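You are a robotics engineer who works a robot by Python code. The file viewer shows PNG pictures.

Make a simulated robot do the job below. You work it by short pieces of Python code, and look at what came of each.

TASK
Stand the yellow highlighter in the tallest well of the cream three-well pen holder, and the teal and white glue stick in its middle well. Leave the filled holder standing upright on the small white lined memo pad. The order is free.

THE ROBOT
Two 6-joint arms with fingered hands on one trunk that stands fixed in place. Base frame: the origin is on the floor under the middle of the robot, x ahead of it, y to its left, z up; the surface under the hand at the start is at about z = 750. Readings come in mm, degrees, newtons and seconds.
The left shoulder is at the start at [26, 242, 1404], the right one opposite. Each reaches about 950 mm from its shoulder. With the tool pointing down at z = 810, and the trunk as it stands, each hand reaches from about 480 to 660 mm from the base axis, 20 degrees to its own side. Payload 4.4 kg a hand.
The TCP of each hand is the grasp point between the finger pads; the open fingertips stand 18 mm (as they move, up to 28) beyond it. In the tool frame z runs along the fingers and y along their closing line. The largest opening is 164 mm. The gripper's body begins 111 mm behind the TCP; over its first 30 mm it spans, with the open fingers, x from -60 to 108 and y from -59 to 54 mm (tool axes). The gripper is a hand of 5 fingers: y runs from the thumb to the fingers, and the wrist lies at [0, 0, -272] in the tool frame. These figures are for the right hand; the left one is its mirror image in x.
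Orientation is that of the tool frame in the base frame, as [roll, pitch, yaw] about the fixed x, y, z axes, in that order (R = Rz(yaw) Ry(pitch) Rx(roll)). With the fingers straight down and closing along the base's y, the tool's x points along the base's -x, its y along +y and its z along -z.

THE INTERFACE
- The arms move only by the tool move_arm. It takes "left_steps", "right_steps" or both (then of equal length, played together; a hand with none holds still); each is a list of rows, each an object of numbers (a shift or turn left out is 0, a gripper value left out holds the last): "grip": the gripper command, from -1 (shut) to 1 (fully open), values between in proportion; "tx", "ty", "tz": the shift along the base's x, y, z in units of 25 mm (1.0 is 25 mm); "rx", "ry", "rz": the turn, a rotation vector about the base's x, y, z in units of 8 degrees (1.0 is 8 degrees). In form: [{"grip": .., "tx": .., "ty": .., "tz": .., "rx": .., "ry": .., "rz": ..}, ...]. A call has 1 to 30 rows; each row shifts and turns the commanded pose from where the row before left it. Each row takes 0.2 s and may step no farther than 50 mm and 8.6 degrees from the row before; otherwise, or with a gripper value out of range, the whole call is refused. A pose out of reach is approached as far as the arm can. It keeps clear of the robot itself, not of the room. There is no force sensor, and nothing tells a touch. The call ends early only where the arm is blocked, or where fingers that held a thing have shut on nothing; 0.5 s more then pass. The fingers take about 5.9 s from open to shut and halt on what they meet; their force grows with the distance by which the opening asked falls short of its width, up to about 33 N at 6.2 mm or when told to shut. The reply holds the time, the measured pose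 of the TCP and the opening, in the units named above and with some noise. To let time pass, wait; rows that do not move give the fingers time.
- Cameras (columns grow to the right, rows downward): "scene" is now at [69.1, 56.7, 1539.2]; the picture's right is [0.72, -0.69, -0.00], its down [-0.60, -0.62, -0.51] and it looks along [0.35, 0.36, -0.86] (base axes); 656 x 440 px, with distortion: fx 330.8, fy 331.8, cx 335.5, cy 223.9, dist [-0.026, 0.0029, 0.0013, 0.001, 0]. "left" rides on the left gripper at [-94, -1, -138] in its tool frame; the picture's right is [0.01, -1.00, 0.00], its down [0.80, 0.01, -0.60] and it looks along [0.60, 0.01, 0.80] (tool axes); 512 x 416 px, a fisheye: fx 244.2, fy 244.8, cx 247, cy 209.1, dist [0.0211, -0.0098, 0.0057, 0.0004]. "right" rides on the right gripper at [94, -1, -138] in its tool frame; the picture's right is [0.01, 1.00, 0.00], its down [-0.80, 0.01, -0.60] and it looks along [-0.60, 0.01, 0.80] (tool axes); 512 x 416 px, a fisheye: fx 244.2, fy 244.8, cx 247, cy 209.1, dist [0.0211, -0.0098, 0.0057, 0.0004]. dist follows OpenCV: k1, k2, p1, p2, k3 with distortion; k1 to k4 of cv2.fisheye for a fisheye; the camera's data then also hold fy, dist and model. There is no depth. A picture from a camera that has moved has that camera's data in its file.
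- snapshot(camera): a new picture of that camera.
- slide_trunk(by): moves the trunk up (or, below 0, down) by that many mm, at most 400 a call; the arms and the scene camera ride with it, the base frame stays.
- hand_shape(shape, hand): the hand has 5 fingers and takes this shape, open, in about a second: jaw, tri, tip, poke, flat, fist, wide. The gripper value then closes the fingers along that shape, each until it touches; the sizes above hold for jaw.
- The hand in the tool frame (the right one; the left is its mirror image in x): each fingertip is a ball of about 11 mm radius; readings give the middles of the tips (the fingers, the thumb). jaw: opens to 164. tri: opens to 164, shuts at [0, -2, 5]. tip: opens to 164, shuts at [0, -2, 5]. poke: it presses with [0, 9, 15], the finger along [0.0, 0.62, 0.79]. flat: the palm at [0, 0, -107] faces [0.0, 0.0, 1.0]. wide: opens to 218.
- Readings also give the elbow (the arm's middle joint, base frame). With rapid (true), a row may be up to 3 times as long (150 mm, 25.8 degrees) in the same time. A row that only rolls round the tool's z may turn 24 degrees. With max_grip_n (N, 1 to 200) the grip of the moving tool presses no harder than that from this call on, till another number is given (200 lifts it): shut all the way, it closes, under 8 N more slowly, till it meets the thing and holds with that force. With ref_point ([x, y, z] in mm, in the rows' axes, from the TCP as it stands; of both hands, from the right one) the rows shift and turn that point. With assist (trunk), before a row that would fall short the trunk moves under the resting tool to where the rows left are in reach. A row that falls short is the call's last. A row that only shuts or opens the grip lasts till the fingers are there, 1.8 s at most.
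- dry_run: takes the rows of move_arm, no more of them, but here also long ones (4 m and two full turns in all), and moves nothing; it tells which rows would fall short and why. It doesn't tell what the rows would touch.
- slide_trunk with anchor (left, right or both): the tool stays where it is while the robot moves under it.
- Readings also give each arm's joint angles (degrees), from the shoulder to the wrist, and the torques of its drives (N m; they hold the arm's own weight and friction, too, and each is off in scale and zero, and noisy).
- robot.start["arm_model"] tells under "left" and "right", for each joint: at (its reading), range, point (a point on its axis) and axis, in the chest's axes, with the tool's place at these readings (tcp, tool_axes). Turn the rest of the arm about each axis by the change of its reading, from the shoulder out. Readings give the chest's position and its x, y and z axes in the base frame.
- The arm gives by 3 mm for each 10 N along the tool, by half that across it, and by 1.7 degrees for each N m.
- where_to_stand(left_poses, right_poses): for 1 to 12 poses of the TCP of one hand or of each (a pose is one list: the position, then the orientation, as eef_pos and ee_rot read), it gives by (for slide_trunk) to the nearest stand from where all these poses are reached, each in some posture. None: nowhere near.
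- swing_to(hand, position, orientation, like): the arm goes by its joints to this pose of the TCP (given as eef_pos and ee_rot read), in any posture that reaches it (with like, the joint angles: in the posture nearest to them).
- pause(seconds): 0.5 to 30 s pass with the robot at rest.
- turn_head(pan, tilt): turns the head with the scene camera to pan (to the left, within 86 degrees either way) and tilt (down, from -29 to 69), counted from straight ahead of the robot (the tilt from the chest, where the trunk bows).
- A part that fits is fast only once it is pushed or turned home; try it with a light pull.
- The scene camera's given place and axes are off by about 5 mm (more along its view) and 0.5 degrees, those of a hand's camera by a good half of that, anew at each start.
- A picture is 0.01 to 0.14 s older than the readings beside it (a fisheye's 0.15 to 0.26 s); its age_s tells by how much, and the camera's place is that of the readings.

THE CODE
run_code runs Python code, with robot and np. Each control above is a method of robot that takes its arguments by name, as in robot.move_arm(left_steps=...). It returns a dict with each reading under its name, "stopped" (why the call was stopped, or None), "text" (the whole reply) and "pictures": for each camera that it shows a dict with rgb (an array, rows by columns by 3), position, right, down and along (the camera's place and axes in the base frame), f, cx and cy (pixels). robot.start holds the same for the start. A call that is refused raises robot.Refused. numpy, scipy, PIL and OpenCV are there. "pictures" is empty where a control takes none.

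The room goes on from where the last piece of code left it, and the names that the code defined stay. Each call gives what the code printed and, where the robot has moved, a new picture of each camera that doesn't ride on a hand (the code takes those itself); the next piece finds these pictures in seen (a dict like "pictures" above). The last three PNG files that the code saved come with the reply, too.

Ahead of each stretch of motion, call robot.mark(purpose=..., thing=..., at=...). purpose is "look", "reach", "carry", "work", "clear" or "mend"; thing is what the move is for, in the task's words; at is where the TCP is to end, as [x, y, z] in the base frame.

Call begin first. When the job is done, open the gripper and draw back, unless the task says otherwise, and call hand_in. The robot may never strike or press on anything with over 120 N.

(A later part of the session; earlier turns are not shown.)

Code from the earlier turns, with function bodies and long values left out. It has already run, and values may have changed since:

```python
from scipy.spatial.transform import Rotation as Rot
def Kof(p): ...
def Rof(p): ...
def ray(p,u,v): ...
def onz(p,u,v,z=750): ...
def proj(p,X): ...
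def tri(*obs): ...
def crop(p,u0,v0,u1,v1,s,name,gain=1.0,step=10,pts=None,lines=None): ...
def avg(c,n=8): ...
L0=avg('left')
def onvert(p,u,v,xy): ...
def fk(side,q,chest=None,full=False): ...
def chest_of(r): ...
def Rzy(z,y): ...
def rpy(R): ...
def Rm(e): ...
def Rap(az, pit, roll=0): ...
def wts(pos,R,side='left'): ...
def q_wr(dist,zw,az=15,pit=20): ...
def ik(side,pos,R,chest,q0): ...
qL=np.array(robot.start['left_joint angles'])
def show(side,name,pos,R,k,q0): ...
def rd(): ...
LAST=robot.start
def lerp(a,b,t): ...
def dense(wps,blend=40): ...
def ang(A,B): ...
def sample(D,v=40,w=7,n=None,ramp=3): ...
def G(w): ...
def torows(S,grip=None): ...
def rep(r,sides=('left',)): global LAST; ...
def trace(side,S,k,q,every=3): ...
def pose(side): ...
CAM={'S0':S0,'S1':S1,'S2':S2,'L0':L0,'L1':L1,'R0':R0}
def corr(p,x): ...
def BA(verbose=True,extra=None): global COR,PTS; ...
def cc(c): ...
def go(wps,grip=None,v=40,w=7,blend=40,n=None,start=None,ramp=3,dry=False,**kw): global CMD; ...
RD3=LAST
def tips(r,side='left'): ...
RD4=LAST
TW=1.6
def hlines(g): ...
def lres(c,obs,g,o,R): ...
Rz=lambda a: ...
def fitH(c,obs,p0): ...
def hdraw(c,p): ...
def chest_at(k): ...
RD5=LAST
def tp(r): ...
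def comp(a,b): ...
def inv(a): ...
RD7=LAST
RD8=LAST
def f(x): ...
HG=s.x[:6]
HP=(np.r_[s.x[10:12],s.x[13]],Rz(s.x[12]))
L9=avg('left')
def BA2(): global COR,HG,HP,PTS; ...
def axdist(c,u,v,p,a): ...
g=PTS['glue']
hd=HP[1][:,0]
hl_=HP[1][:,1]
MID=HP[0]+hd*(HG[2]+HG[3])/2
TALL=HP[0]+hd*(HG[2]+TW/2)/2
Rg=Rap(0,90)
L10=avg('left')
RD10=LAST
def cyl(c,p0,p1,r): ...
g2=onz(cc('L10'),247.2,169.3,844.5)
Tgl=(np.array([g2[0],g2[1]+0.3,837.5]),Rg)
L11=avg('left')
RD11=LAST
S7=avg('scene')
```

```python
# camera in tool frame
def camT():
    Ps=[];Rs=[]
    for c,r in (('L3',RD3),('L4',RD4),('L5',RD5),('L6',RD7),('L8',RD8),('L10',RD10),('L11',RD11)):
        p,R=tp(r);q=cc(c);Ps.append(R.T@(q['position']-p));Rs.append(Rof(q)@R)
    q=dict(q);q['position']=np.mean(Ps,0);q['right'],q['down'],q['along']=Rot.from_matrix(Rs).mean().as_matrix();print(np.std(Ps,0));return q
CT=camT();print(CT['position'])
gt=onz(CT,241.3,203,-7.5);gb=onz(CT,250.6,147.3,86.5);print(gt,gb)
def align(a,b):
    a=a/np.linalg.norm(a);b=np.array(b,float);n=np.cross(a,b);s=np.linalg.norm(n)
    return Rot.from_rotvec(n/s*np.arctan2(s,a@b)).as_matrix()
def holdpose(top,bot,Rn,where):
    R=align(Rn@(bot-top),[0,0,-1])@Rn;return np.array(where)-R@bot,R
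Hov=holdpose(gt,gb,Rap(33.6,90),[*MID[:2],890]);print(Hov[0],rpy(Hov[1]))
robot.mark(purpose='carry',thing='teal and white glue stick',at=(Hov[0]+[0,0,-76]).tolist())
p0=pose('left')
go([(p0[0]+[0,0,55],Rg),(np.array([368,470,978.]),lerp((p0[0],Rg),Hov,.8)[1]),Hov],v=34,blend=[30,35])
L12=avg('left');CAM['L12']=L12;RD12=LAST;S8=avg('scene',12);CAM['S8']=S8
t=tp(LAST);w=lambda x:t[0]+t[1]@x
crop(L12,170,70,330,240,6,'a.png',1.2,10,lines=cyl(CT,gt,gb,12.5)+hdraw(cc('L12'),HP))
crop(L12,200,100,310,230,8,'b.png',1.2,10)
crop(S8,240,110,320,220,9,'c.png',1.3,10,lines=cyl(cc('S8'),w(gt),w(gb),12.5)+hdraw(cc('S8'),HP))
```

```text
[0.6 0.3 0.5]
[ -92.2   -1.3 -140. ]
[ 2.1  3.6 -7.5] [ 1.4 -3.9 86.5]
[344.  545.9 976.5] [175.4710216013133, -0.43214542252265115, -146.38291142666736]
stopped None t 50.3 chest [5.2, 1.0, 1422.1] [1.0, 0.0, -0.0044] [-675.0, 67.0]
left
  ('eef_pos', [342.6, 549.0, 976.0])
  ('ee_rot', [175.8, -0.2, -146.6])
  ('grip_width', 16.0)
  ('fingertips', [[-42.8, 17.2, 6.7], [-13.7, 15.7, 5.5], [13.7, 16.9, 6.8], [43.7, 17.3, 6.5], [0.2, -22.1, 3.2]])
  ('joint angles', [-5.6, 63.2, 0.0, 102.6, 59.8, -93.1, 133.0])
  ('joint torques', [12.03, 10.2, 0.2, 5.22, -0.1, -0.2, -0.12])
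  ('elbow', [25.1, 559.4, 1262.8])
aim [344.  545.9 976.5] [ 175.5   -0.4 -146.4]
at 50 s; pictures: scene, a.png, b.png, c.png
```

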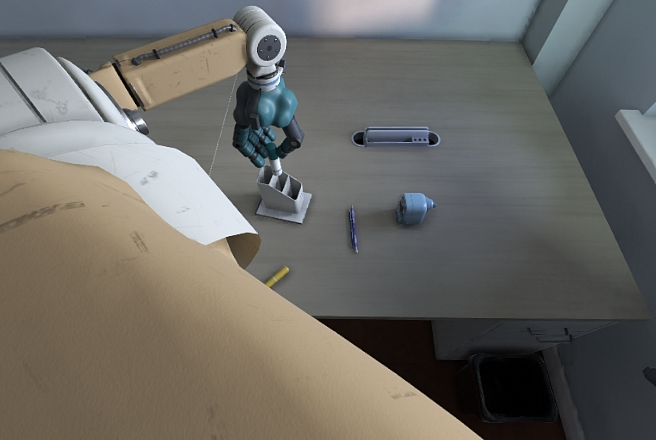

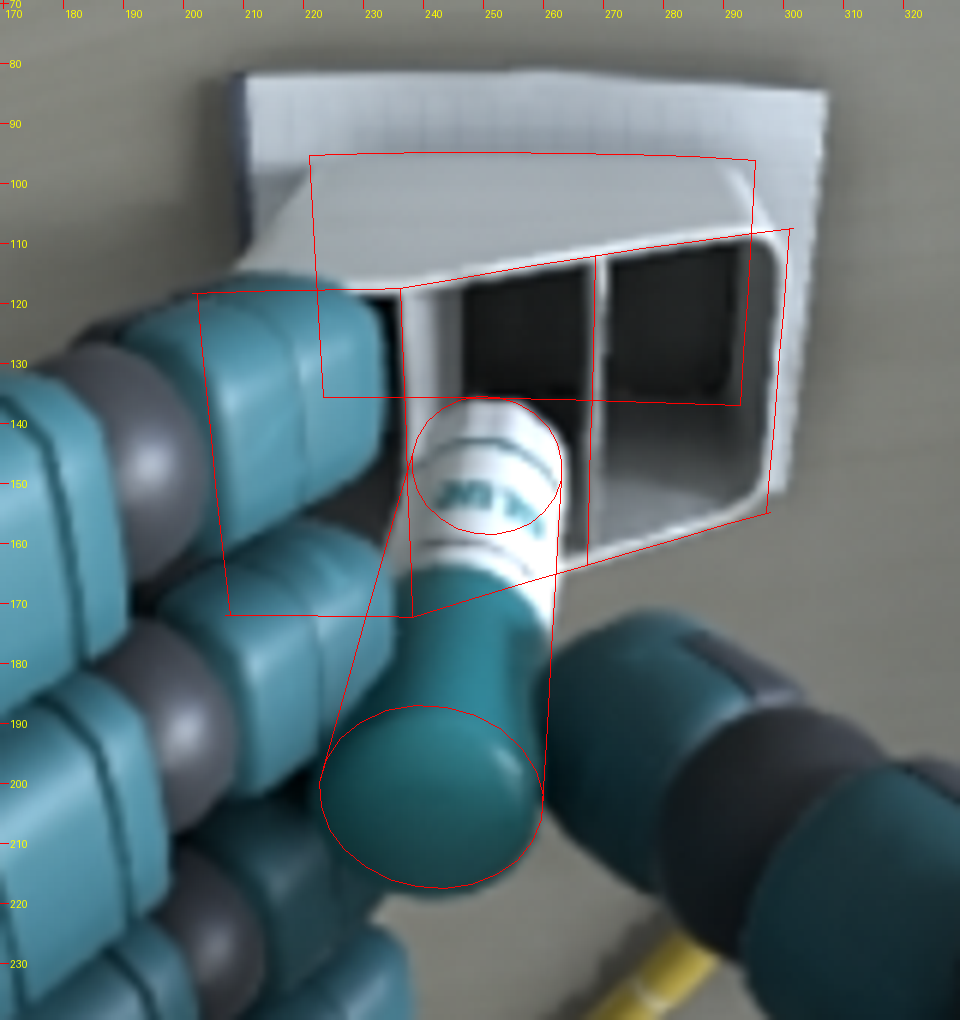

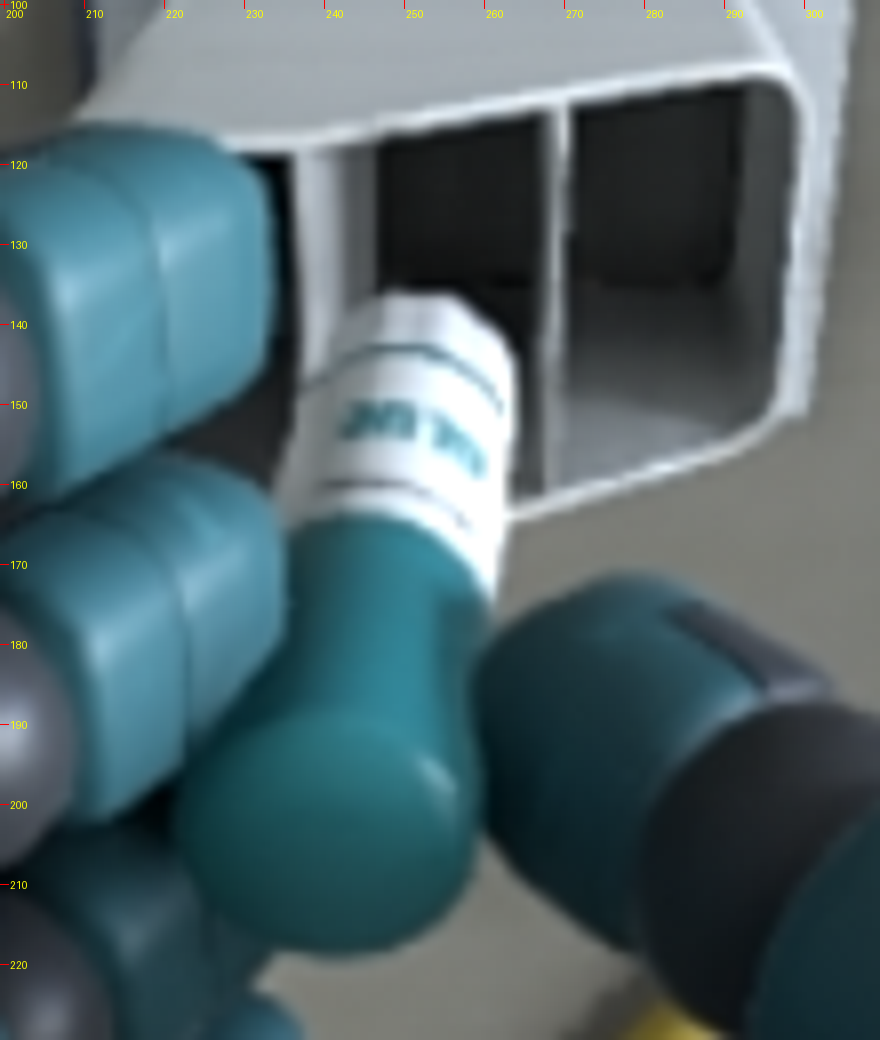

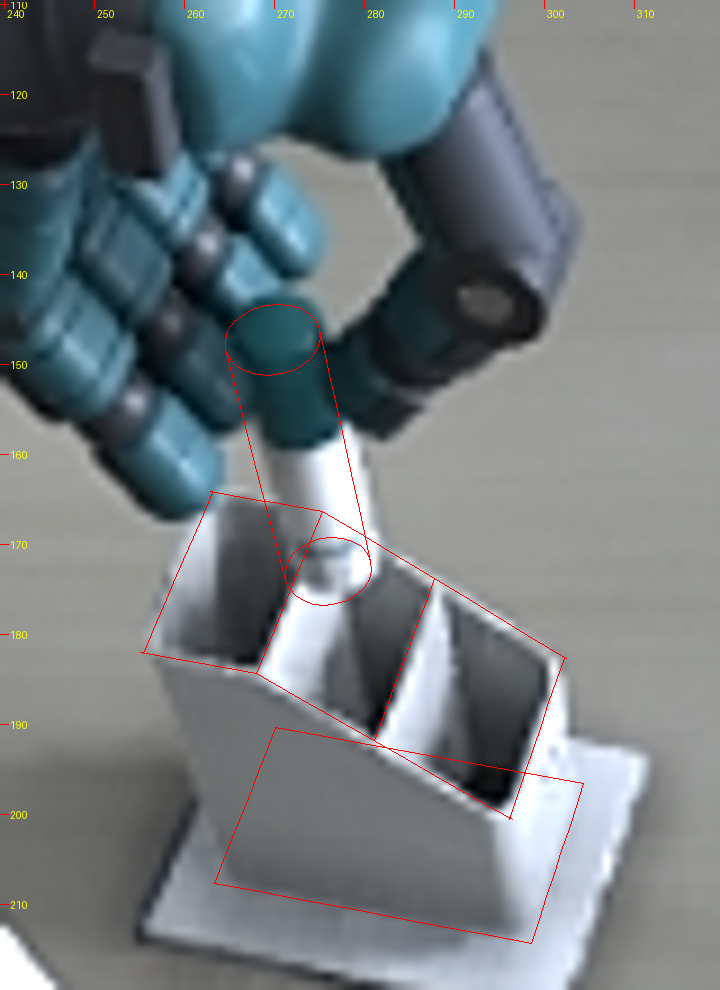

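```python
c=cc('L12');H=HP[0][2]+HG[1];H2=HP[0][2]+HG[1]+(HG[5]-HG[1])*(68-HG[2])/(HG[4]-HG[2])
inH=lambda X:HP[1].T@(np.array(X)-HP[0])
d1=inH(onz(c,237.2,130,H));d2=inH(onz(c,269.3,130,H2));print('d1',d1,'d2',d2)
def tcp_from_cam(c):
    R=Rof(c).T@Rof(CT);R=Rot.from_matrix(R).as_matrix();return c['position']-R@CT['position'],R
t=tcp_from_cam(c);print(t[0],rpy(t[1]))
gt=onz(CT,240.6,203.6,-7.5);gb=onz(CT,251.3,147.5,86.5)
w=lambda x:t[0]+t[1]@x
print('top',inH(w(gt)),'bot',inH(w(gb)));print([inH(w(np.array(x))) for x in LAST['left_fingertips']])
MID=HP[0]+hd*(d1[0]+d2[0])/2
In1=holdpose(gt,gb,t[1],[*MID[:2],884]);In2=holdpose(gt,gb,t[1],[*MID[:2],860])
go([In1,In2],start=t,v=7,blend=3)
L13=avg('left');CAM['L13']=L13;t=tcp_from_cam(cc('L13'));print('top',inH(w(gt)),'bot',inH(w(gb)))
crop(L13,200,100,310,230,8,'b.png',1.2,10)
```

```text
d1 [ 35.6  17.9 118.7] d2 [68.1 10.4 95. ]
[345.  549.3 974.1] [175.8937089500817, -0.2439062576839322, -146.51797164685266]
top [ 48.3   2.2 222.5] bot [ 50.1   2.8 128.2]
[array([ 34.2,  47.6, 209.1]), array([ 35.7,  18.5, 210.3]), array([ 34.4,  -8.9, 209.2]), array([ 33.9, -38.9, 209.7]), array([ 73.6,   4.5, 210. ])]
stopped None t 52.9 chest [5.4, 0.9, 1422.1] [1.0, 0.0, -0.0046] [-675.0, 67.0]
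left
  ('eef_pos', [343.3, 543.4, 947.9])
  ('ee_rot', [174.5, -0.9, -146.5])
  ('grip_width', 16.0)
  ('fingertips', [[-42.8, 17.2, 6.7], [-13.7, 15.7, 5.5], [13.7, 16.9, 6.8], [43.7, 17.3, 6.5], [0.2, -22.1, 3.2]])
  ('joint angles', [-4.2, 57.1, 0.0, 100.5, 53.2, -95.6, 130.8])
  ('joint torques', [10.55, 10.48, 0.33, 5.96, -0.04, -0.15, -0.02])
  ('elbow', [28.4, 540.9, 1233.2])
aim [345.  545.2 946.5] [ 174.8   -0.6 -146.5]
top [ 51.7  -1.9 196.5] bot [ 51.1  -2.2 102.1]
at 53 s; pictures: scene, b.png
```

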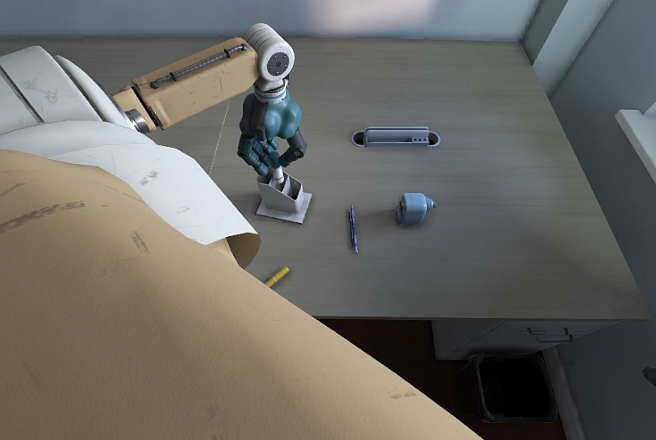

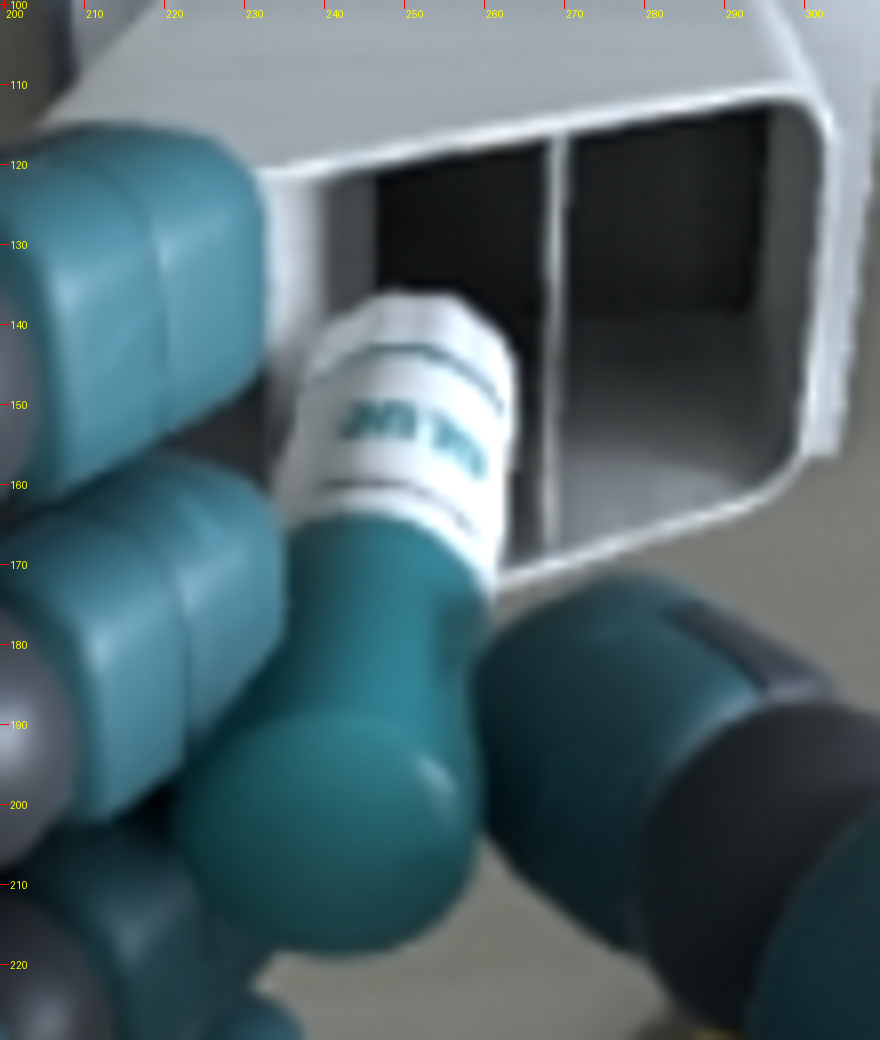

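```python
go([(t[0]+hd*0.4+hl_*1.2+[0,0,-48.5],t[1])],start=t,v=8)
L14=avg('left');CAM['L14']=L14;t=tcp_from_cam(cc('L14'));print('top',inH(w(gt)),'bot',inH(w(gb)));print([inH(w(np.array(x))) for x in LAST['left_fingertips']])
crop(L14,190,80,330,230,6,'b.png',1.2,10,lines=hdraw(cc('L14'),HP))
S9=avg('scene',12);crop(S9,240,130,320,225,10,'c.png',1.3,10)
```

```text
stopped None t 55.0 chest [5.4, 0.8, 1422.1] [1.0, 0.0, -0.0045] [-675.0, 67.0]
left
  ('eef_pos', [344.3, 544.5, 899.9])
  ('ee_rot', [174.4, -0.8, -146.6])
  ('grip_width', 15.4)
  ('fingertips', [[-42.8, 17.2, 6.7], [-13.7, 15.7, 5.5], [13.7, 16.9, 6.8], [43.7, 17.3, 6.5], [0.2, -23.5, 2.9]])
  ('joint angles', [-3.7, 50.2, 0.0, 95.0, 46.1, -93.3, 126.1])
  ('joint torques', [11.34, 9.64, 0.1, 6.5, -0.11, -0.1, -0.07])
  ('elbow', [29.7, 515.4, 1199.3])
aim [344.5 544.6 899.5] [ 174.4   -0.8 -146.6]
top [ 52.5  -0.7 147.9] bot [52.1 -1.2 53.5]
[array([ 38.1,  44.5, 134.3]), array([ 39.7,  15.4, 135.8]), array([ 38.3, -12. , 135. ]), array([ 37.8, -42. , 135.8]), array([ 78.9,   1.4, 134.9])]
at 55 s; pictures: scene, b.png, c.png
```

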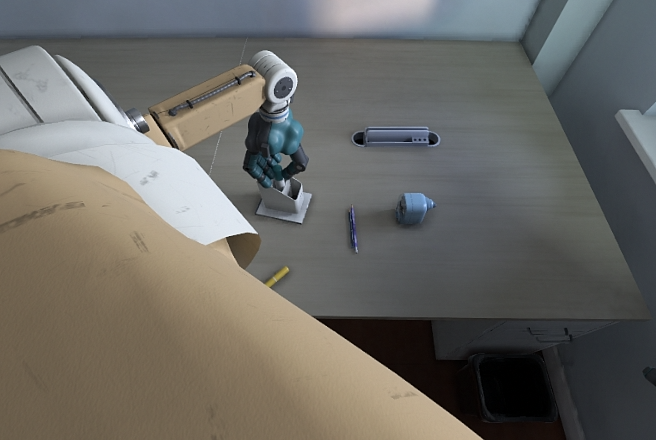

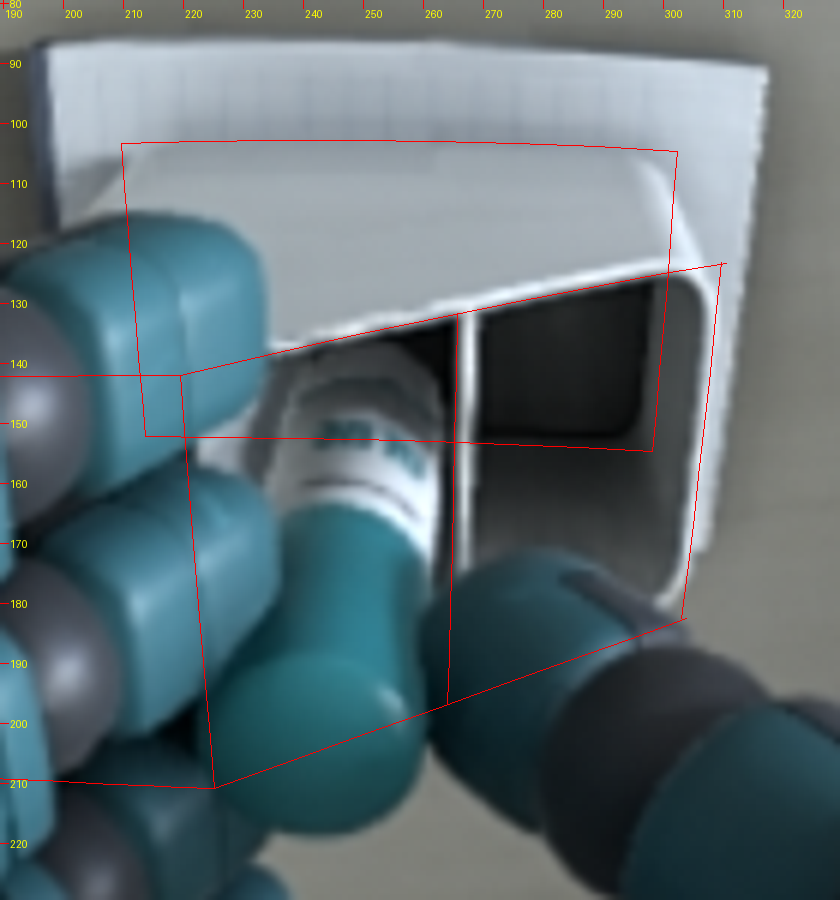

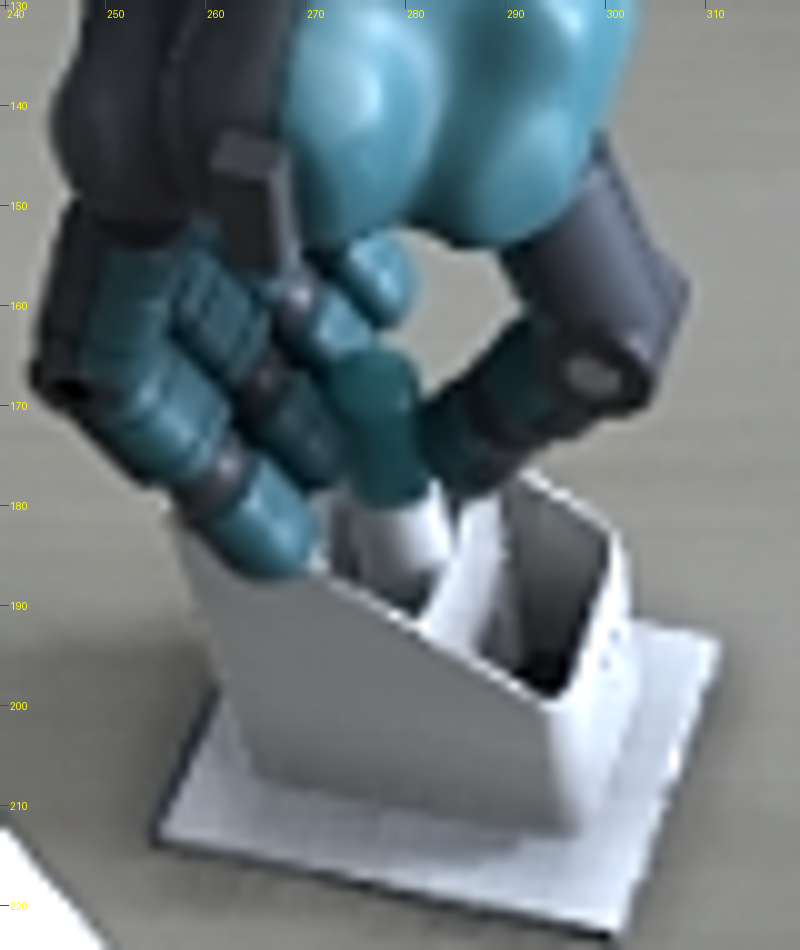

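```python
robot.mark(purpose='clear',thing='teal and white glue stick',at=(t[0]+[0,0,40]).tolist())
r=rep(robot.move_arm(left_steps=[{'grip':G(42)}]))
L15=avg('left');CAM['L15']=L15
crop(L15,190,80,330,230,6,'b.png',1.4,10)
S10=avg('scene',12);CAM['S10']=S10;crop(S10,240,130,320,225,10,'c.png',1.3,10)
crop(L15,0,0,512,416,2,'a.png',1.2,50)
```

```text
stopped None t 56.3 chest [5.3, 0.7, 1422.1] [1.0, 0.0, -0.0045] [-675.0, 67.0]
left
  ('eef_pos', [344.1, 544.7, 900.2])
  ('ee_rot', [174.5, -0.8, -146.5])
  ('grip_width', 40.7)
  ('fingertips', [[-43.1, 32.5, 6.9], [-14.3, 32.0, 7.0], [13.8, 32.0, 7.1], [43.0, 31.8, 6.8], [0.0, -34.8, 3.5]])
  ('joint angles', [-3.7, 50.3, 0.0, 95.0, 46.1, -93.3, 126.1])
  ('joint torques', [11.65, 9.64, 0.57, 6.51, -0.08, -0.18, -0.09])
  ('elbow', [29.7, 515.4, 1199.3])
at 56 s; pictures: scene, b.png, c.png, a.png
```

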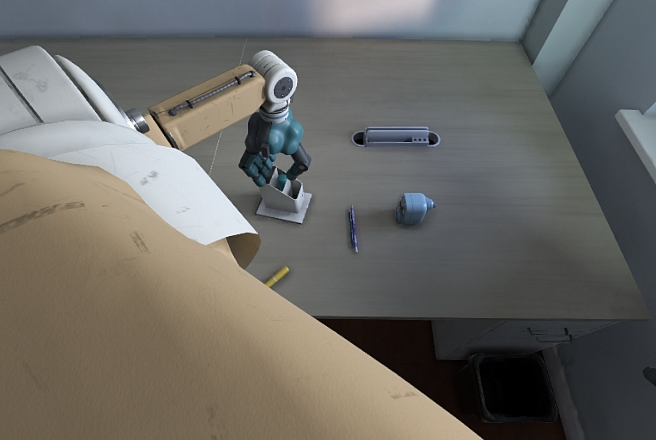

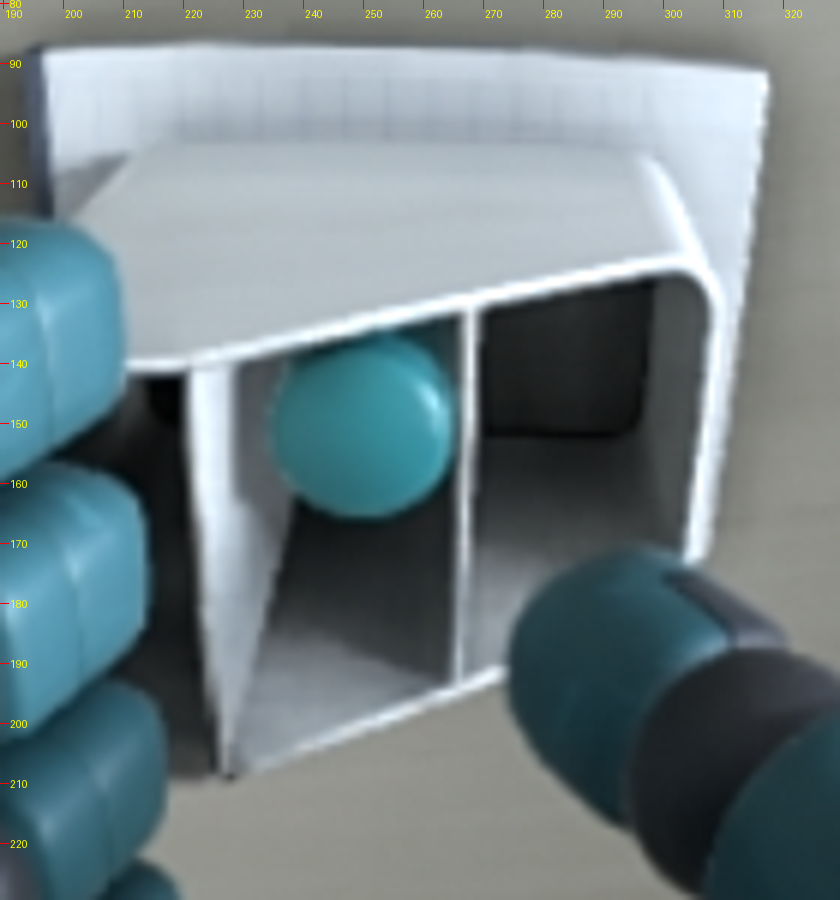

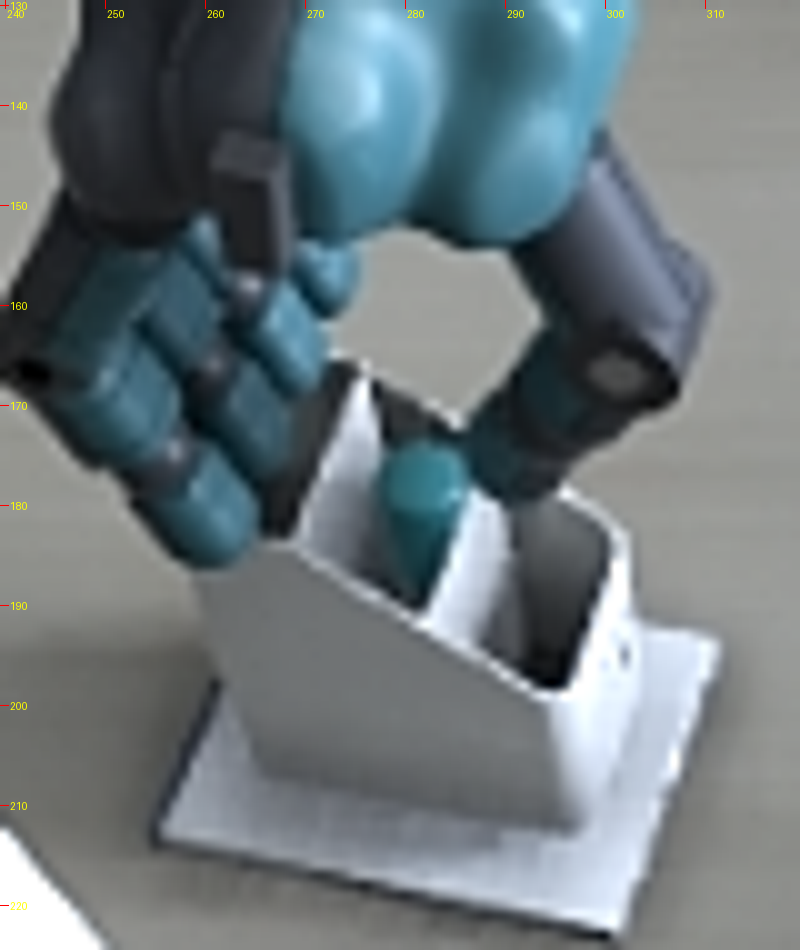

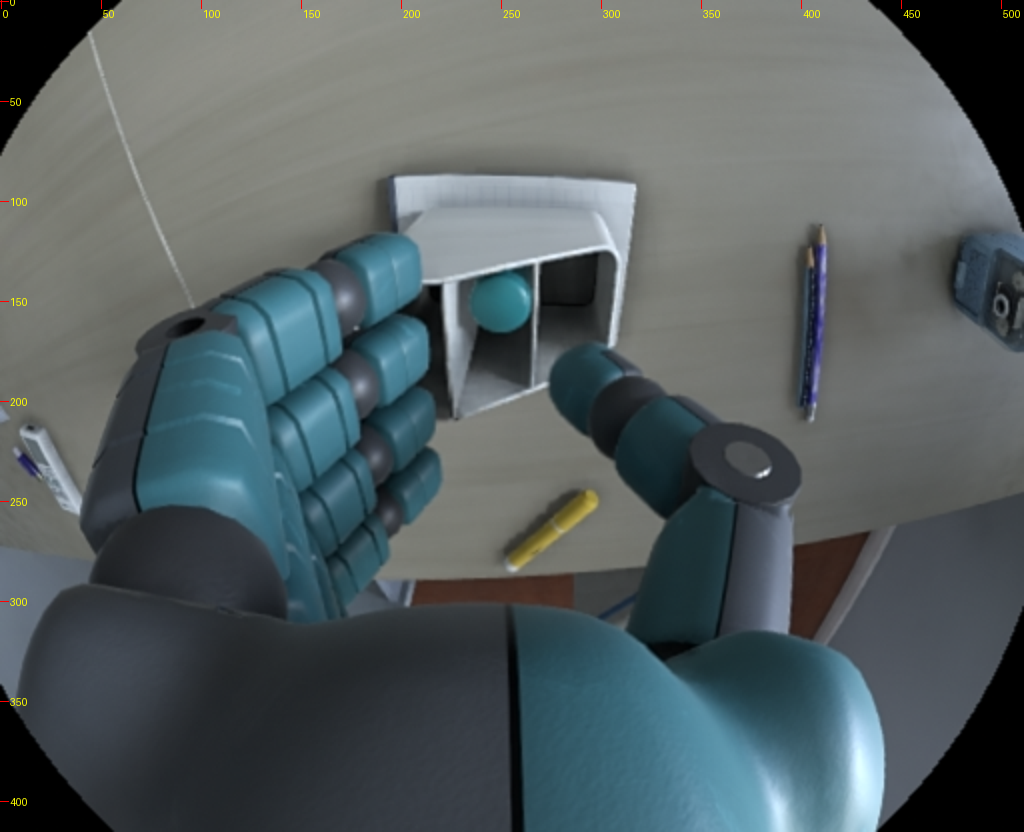

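```python
x=tri((cc('L15'),249.8,150.7),(cc('S10'),282,177));print('glue top in holder',inH(x[0]),x[1])
crop(L15,245,238,305,292,15,'a.png',1.2,5)
crop(L9,352,158,422,218,13,'b.png',1.2,5)
crop(L0,298,203,330,257,16,'c.png',1.2,5)
```

```text
glue top in holder [55.  15.3 97.9] [0.8, 0.8]
at 56 s; pictures: a.png, b.png, c.png
```

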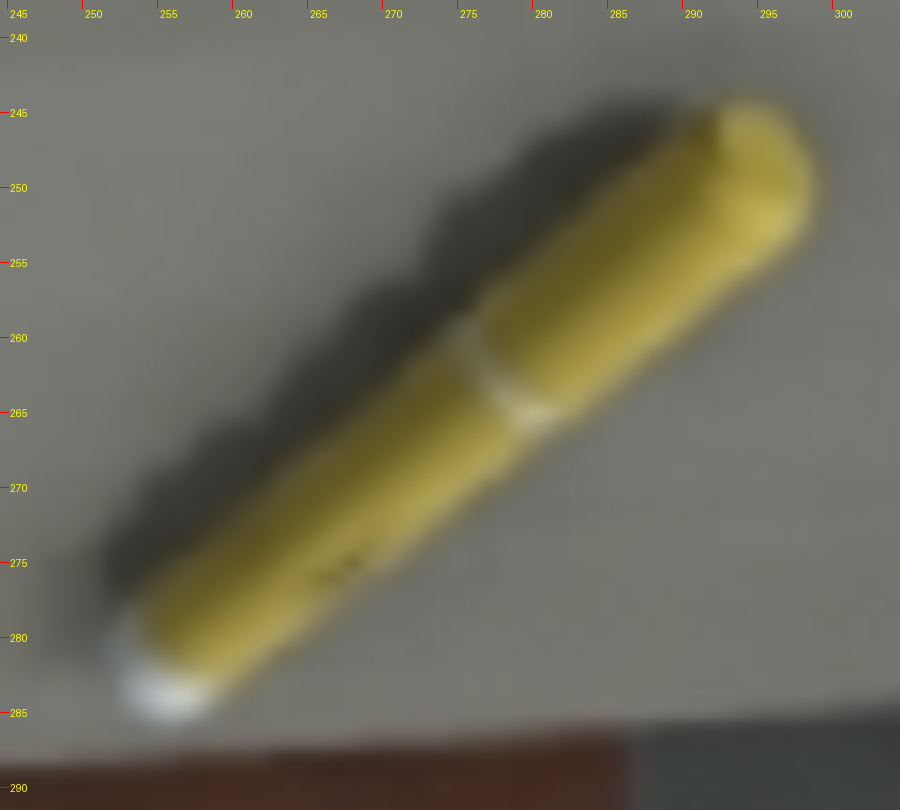

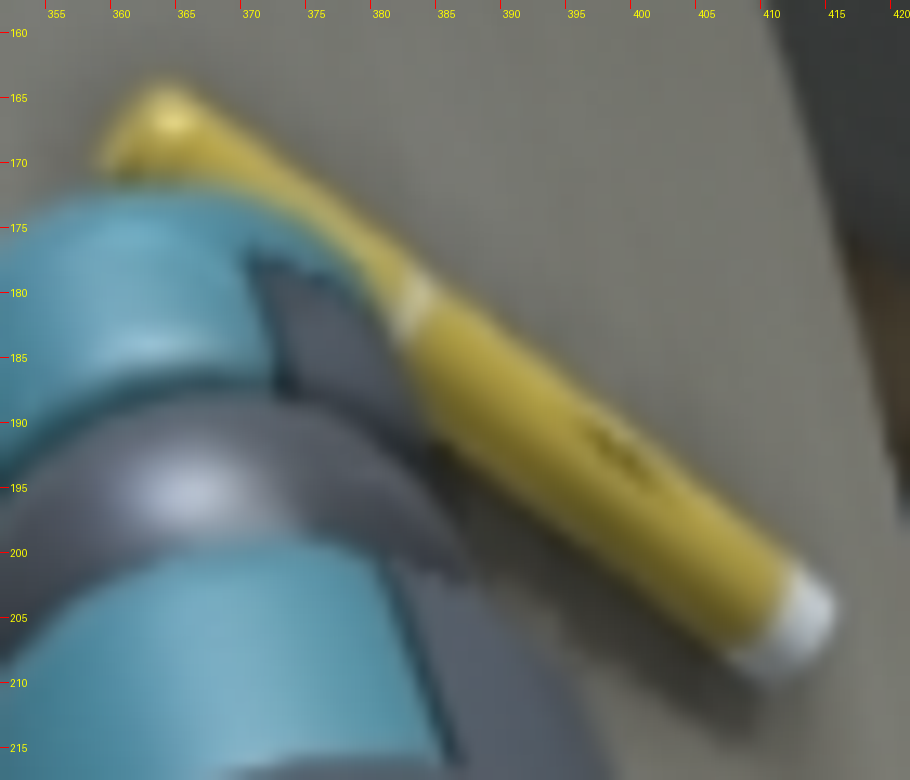

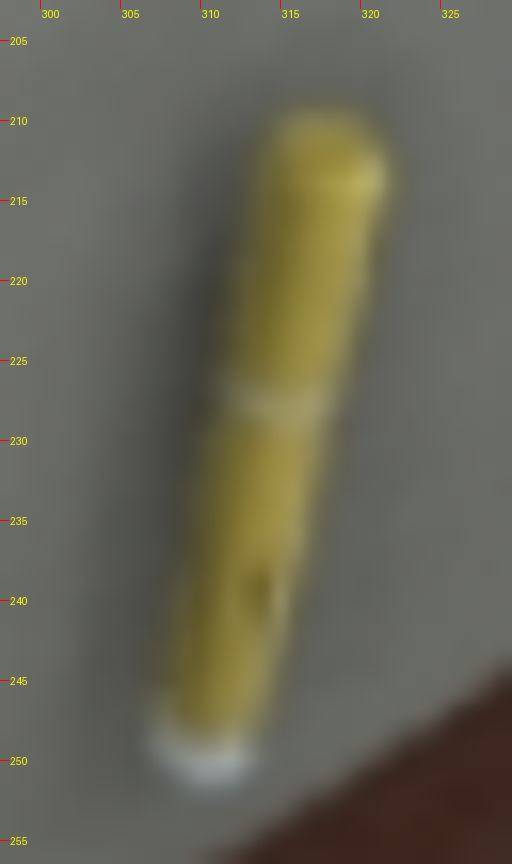

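```python
e1=tri((cc('L15'),295.3,248.8),(cc('L0'),317.8,211.8),(cc('L9'),362,167.5),(cc('S2'),222,177))
e2=tri((cc('L15'),255.7,281.7),(cc('L0'),310.2,249.3),(cc('L9'),412.5,206));print(e1,e2)
print([onz(cc(c),u,v,758.5) for c,u,v in (('L15',255.7,281.7),('L0',310.2,249.3),('L9',412.5,206))])
print([onz(cc(c),u,v,758.5) for c,u,v in (('L15',295.3,248.8),('L0',317.8,211.8),('L9',362,167.5),('S2',222,177))])
E1=np.mean([onz(cc(c),u,v,758.5) for c,u,v in (('L15',295.3,248.8),('L0',317.8,211.8),('L9',362,167.5))],0)
E2=np.mean([onz(cc(c),u,v,758.5) for c,u,v in (('L15',255.7,281.7),('L0',310.2,249.3),('L9',412.5,206))],0)
ax=(E1-E2)/np.linalg.norm(E1-E2);print(np.linalg.norm(E1-E2),np.degrees(np.arctan2(ax[1],ax[0])))
print('radii',[round(float(axdist(cc('S2'),u,v,E1,ax)),1) for u,v in ((205,179.7),(212,190.8),(186,192.8),(192,203.3))])
haz=np.degrees(np.arctan2(ax[1],ax[0]))
Rh=Rap(haz,90)@Rot.from_euler('x',-4.5,degrees=True).as_matrix()
print([Rh@np.array(x) for x in LAST['left_fingertips']])
Th=np.r_[(E1-22*ax)[:2],767.5]
robot.mark(purpose='reach',thing='yellow highlighter',at=Th.tolist())
p0=pose('left')
go([(p0[0]+[0,0,32],p0[1]),(np.array([228,418,915.]),Rh),(Th+[0,0,75],Rh),(Th+[0,0,30],Rh)],v=34,blend=[16,45,25],grip=40)
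L16=avg('left');CAM['L16']=L16;RD16=LAST
crop(L16,170,110,330,290,6,'a.png',1.4,10,lines=cyl(cc('L16'),E1,E2,8),pts=proj(CT,LAST['left_fingertips']))
crop(L16,205,130,295,280,7,'b.png',1.4,10)
```

```text
(array([214.1, 380.2, 759.2]), [1.0, 1.5, 1.2, 1.2]) (array([ 93.1, 379.2, 758.7]), [0.8, 1.1, 0.9])
[array([ 93.9, 378.9, 758.5]), array([ 92.9, 380.2, 758.5]), array([ 92.4, 378.1, 758.5])]
[array([212.4, 379.8, 758.5]), array([214.1, 381.6, 758.5]), array([213.5, 378.6, 758.5]), array([215.1, 379.8, 758.5])]
120.26464422644877 0.4184603194955466
radii [9.7, -8.3, 9.0, -7.1]
[array([42.9, 33.3, -4.3]), array([14.1, 32.6, -4.5]), array([-14. ,  32.4,  -4.6]), array([-43.2,  31.9,  -4.3]), array([  0.3, -34.4,  -6.2])]
stopped None t 59.2 chest [2.4, -1.0, 1422.7] [1.0, 0.0001, -0.0032] [-675.0, 67.0]
left
  ('eef_pos', [190.9, 376.6, 797.6])
  ('ee_rot', [175.3, 0.0, -179.6])
  ('grip_width', 39.5)
  ('fingertips', [[-42.7, 31.1, 6.5], [-14.9, 31.0, 7.3], [14.8, 31.8, 6.5], [43.8, 30.9, 6.6], [0.8, -34.1, 4.2]])
  ('joint angles', [-29.2, 18.0, 0.0, 116.0, 13.3, -86.5, 90.0])
  ('joint torques', [-1.92, 2.23, 0.73, 9.92, -0.18, 0.09, -0.01])
  ('elbow', [-133.9, 343.8, 1120.3])
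aim [191.3 379.8 797.5] [ 175.5    0.  -179.6]
at 59 s; pictures: scene, a.png, b.png
```

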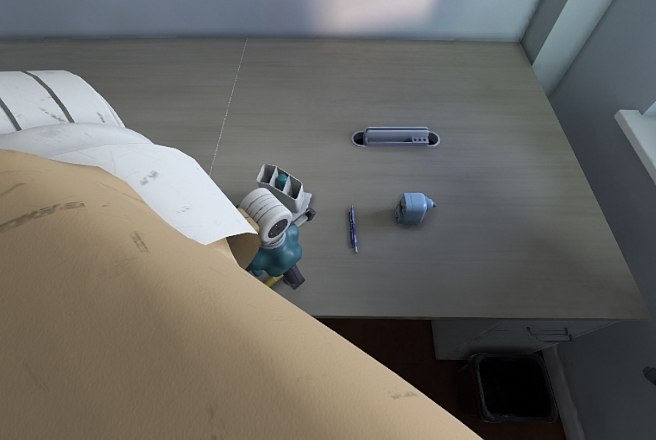

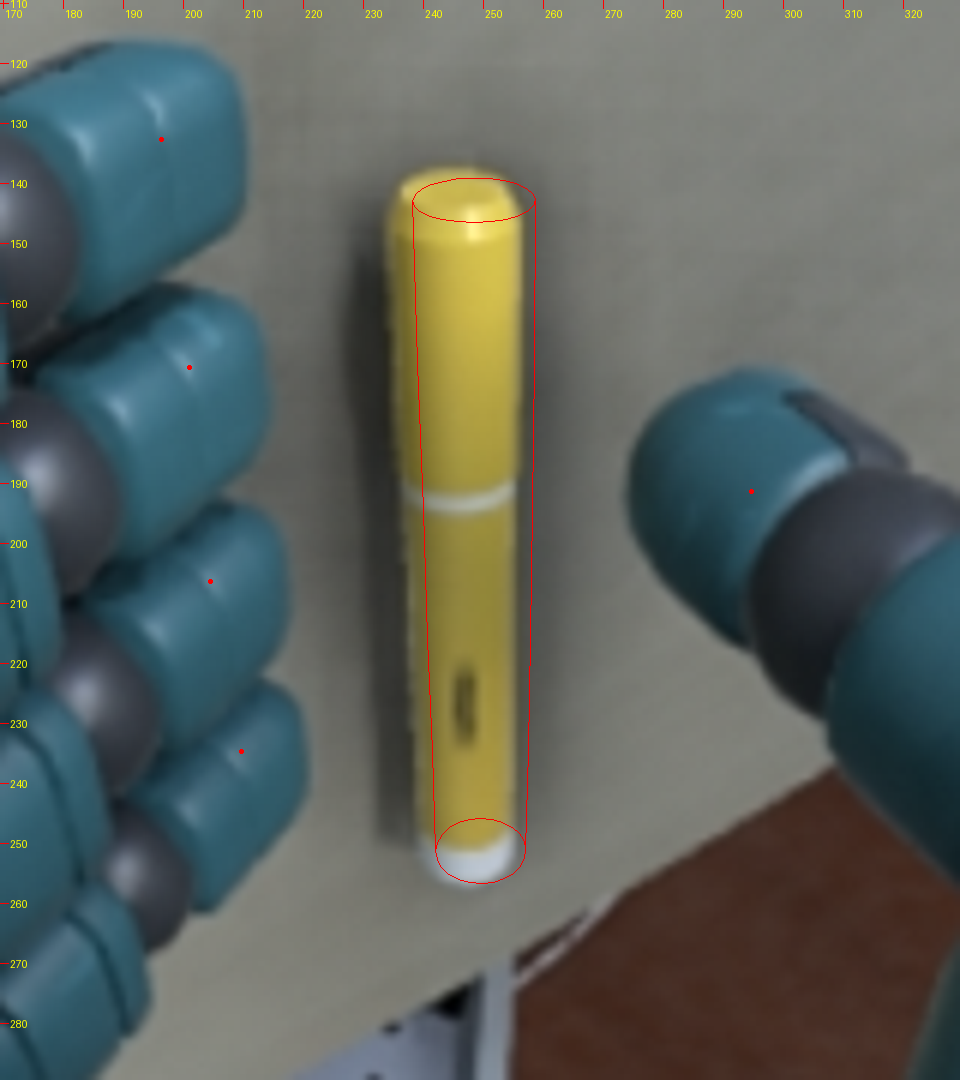

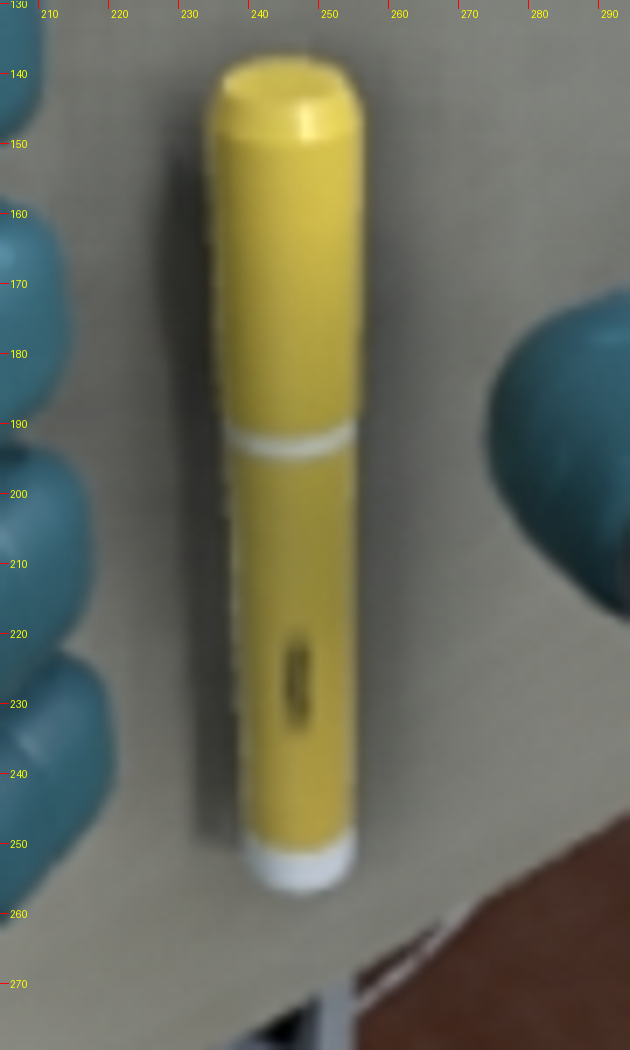

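```python
c=cc('L16');t=tcp_from_cam(c)
E1=onz(c,245.2,141.3,759.1);E2=onz(c,247.2,251.5,758.6);ax=(E1-E2)/np.linalg.norm(E1-E2);haz=np.degrees(np.arctan2(ax[1],ax[0]));HLEN=np.linalg.norm(E1-E2)
print(E1,E2,HLEN,haz,t[0])
Rh=Rap(haz,90)@Rot.from_euler('x',-4.5,degrees=True).as_matrix()
mid=E1-22*ax;mid[2]=762.4
Th=mid-Rh@np.array([0,-1.6,5.2]);print(Th)
go([(Th,Rh)],start=t,v=8,grip=32)
L17=avg('left',4);CAM['L17']=L17;t=tcp_from_cam(cc('L17'));print(t[0],[w(np.array(x)) for x in LAST['left_fingertips']])
crop(L17,170,110,330,300,5,'a.png',1.4,10,lines=cyl(cc('L17'),E1,E2,8.5),pts=proj(CT,LAST['left_fingertips']))
```

```text
[214.7 382.5 759.1] [ 92.6 381.7 758.6] 122.15482077371414 0.3642952107710416 [191.4 378.4 798. ]
[192.7 383.5 767.7]
stopped None t 60.9 chest [2.3, -2.3, 1421.8] [1.0, 0.0, -0.0024] [-675.0, 67.0]
left
  ('eef_pos', [193.4, 380.0, 770.7])
  ('ee_rot', [176.0, 0.1, -179.7])
  ('grip_width', 33.4)
  ('fingertips', [[-43.1, 27.8, 6.5], [-13.3, 27.8, 5.8], [13.4, 28.1, 6.8], [43.3, 28.1, 5.5], [0.0, -29.7, 1.6]])
  ('joint angles', [-27.9, 18.0, 0.0, 110.3, 14.1, -82.3, 88.8])
  ('joint torques', [-0.71, 2.72, 0.7, 6.17, -0.54, 0.58, 0.05])
  ('elbow', [-129.1, 342.8, 1115.6])
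aim [192.7 383.5 767.7] [ 175.5    0.  -179.6]
[193.6 380.8 772.6] [array([236.5, 409.3, 768.1]), array([206.7, 409. , 768.7]), array([180. , 409.2, 767.7]), array([150.1, 409. , 768.9]), array([193.7, 351.3, 769. ])]
at 61 s; pictures: scene, a.png
```

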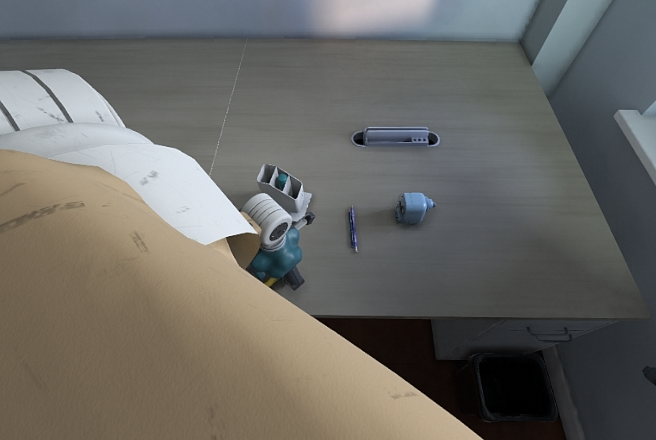

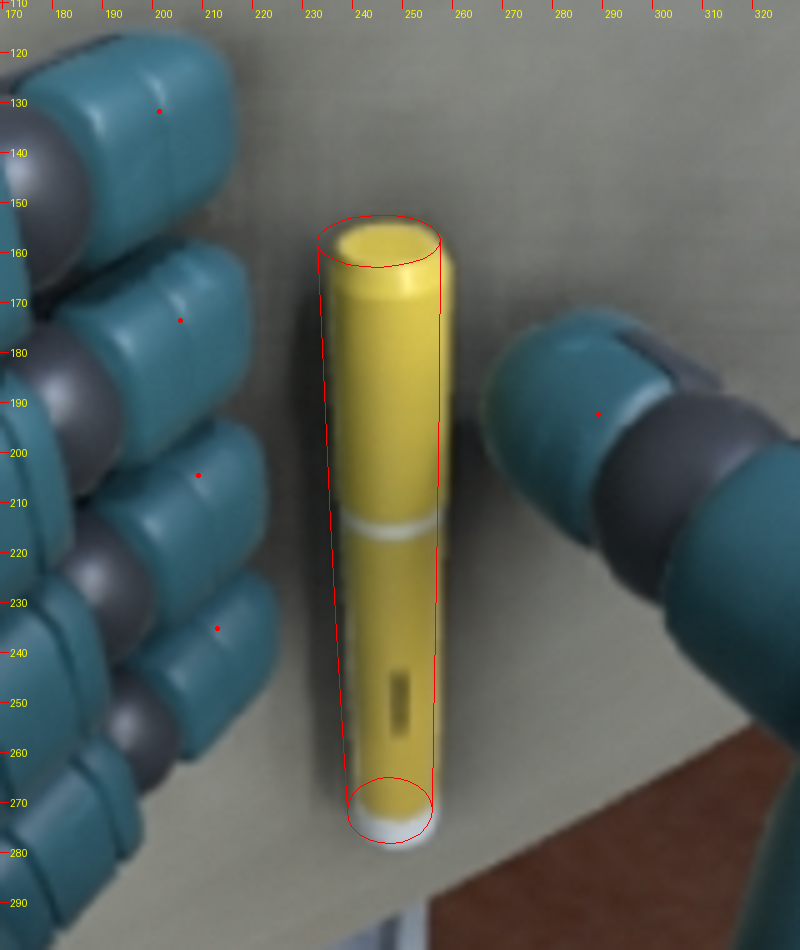

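```python
r=rep(robot.move_arm(left_steps=[{'tz':3.6/25,'ty':-1.2/25,'tx':-0.5/25,'grip':G(30)},{'grip':G(8)}],max_grip_n=14))
L18=avg('left');CAM['L18']=L18;t=tcp_from_cam(cc('L18'));print(t[0])
crop(L18,170,110,330,300,5,'a.png',1.4,10,lines=cyl(cc('L18'),E1,E2,8.5),pts=proj(CT,LAST['left_fingertips']))
```

```text
stopped None t 63.4 chest [4.3, -1.0, 1422.5] [1.0, 0.0, -0.003] [-675.0, 67.0]
left
  ('eef_pos', [192.8, 382.7, 771.0])
  ('ee_rot', [175.4, 0.1, -179.6])
  ('grip_width', 12.8)
  ('fingertips', [[-42.9, 16.9, 5.7], [-13.5, 17.1, 6.4], [13.4, 16.8, 6.6], [43.0, 16.8, 6.5], [-0.1, -19.2, 2.5]])
  ('joint angles', [-28.1, 17.4, 0.0, 110.5, 13.0, -82.3, 88.8])
  ('joint torques', [-1.56, 2.35, 0.33, 8.03, -0.02, 0.27, -0.13])
  ('elbow', [-129.4, 337.9, 1115.2])
[193.5 381.1 771.3]
at 63 s; pictures: scene, a.png
```

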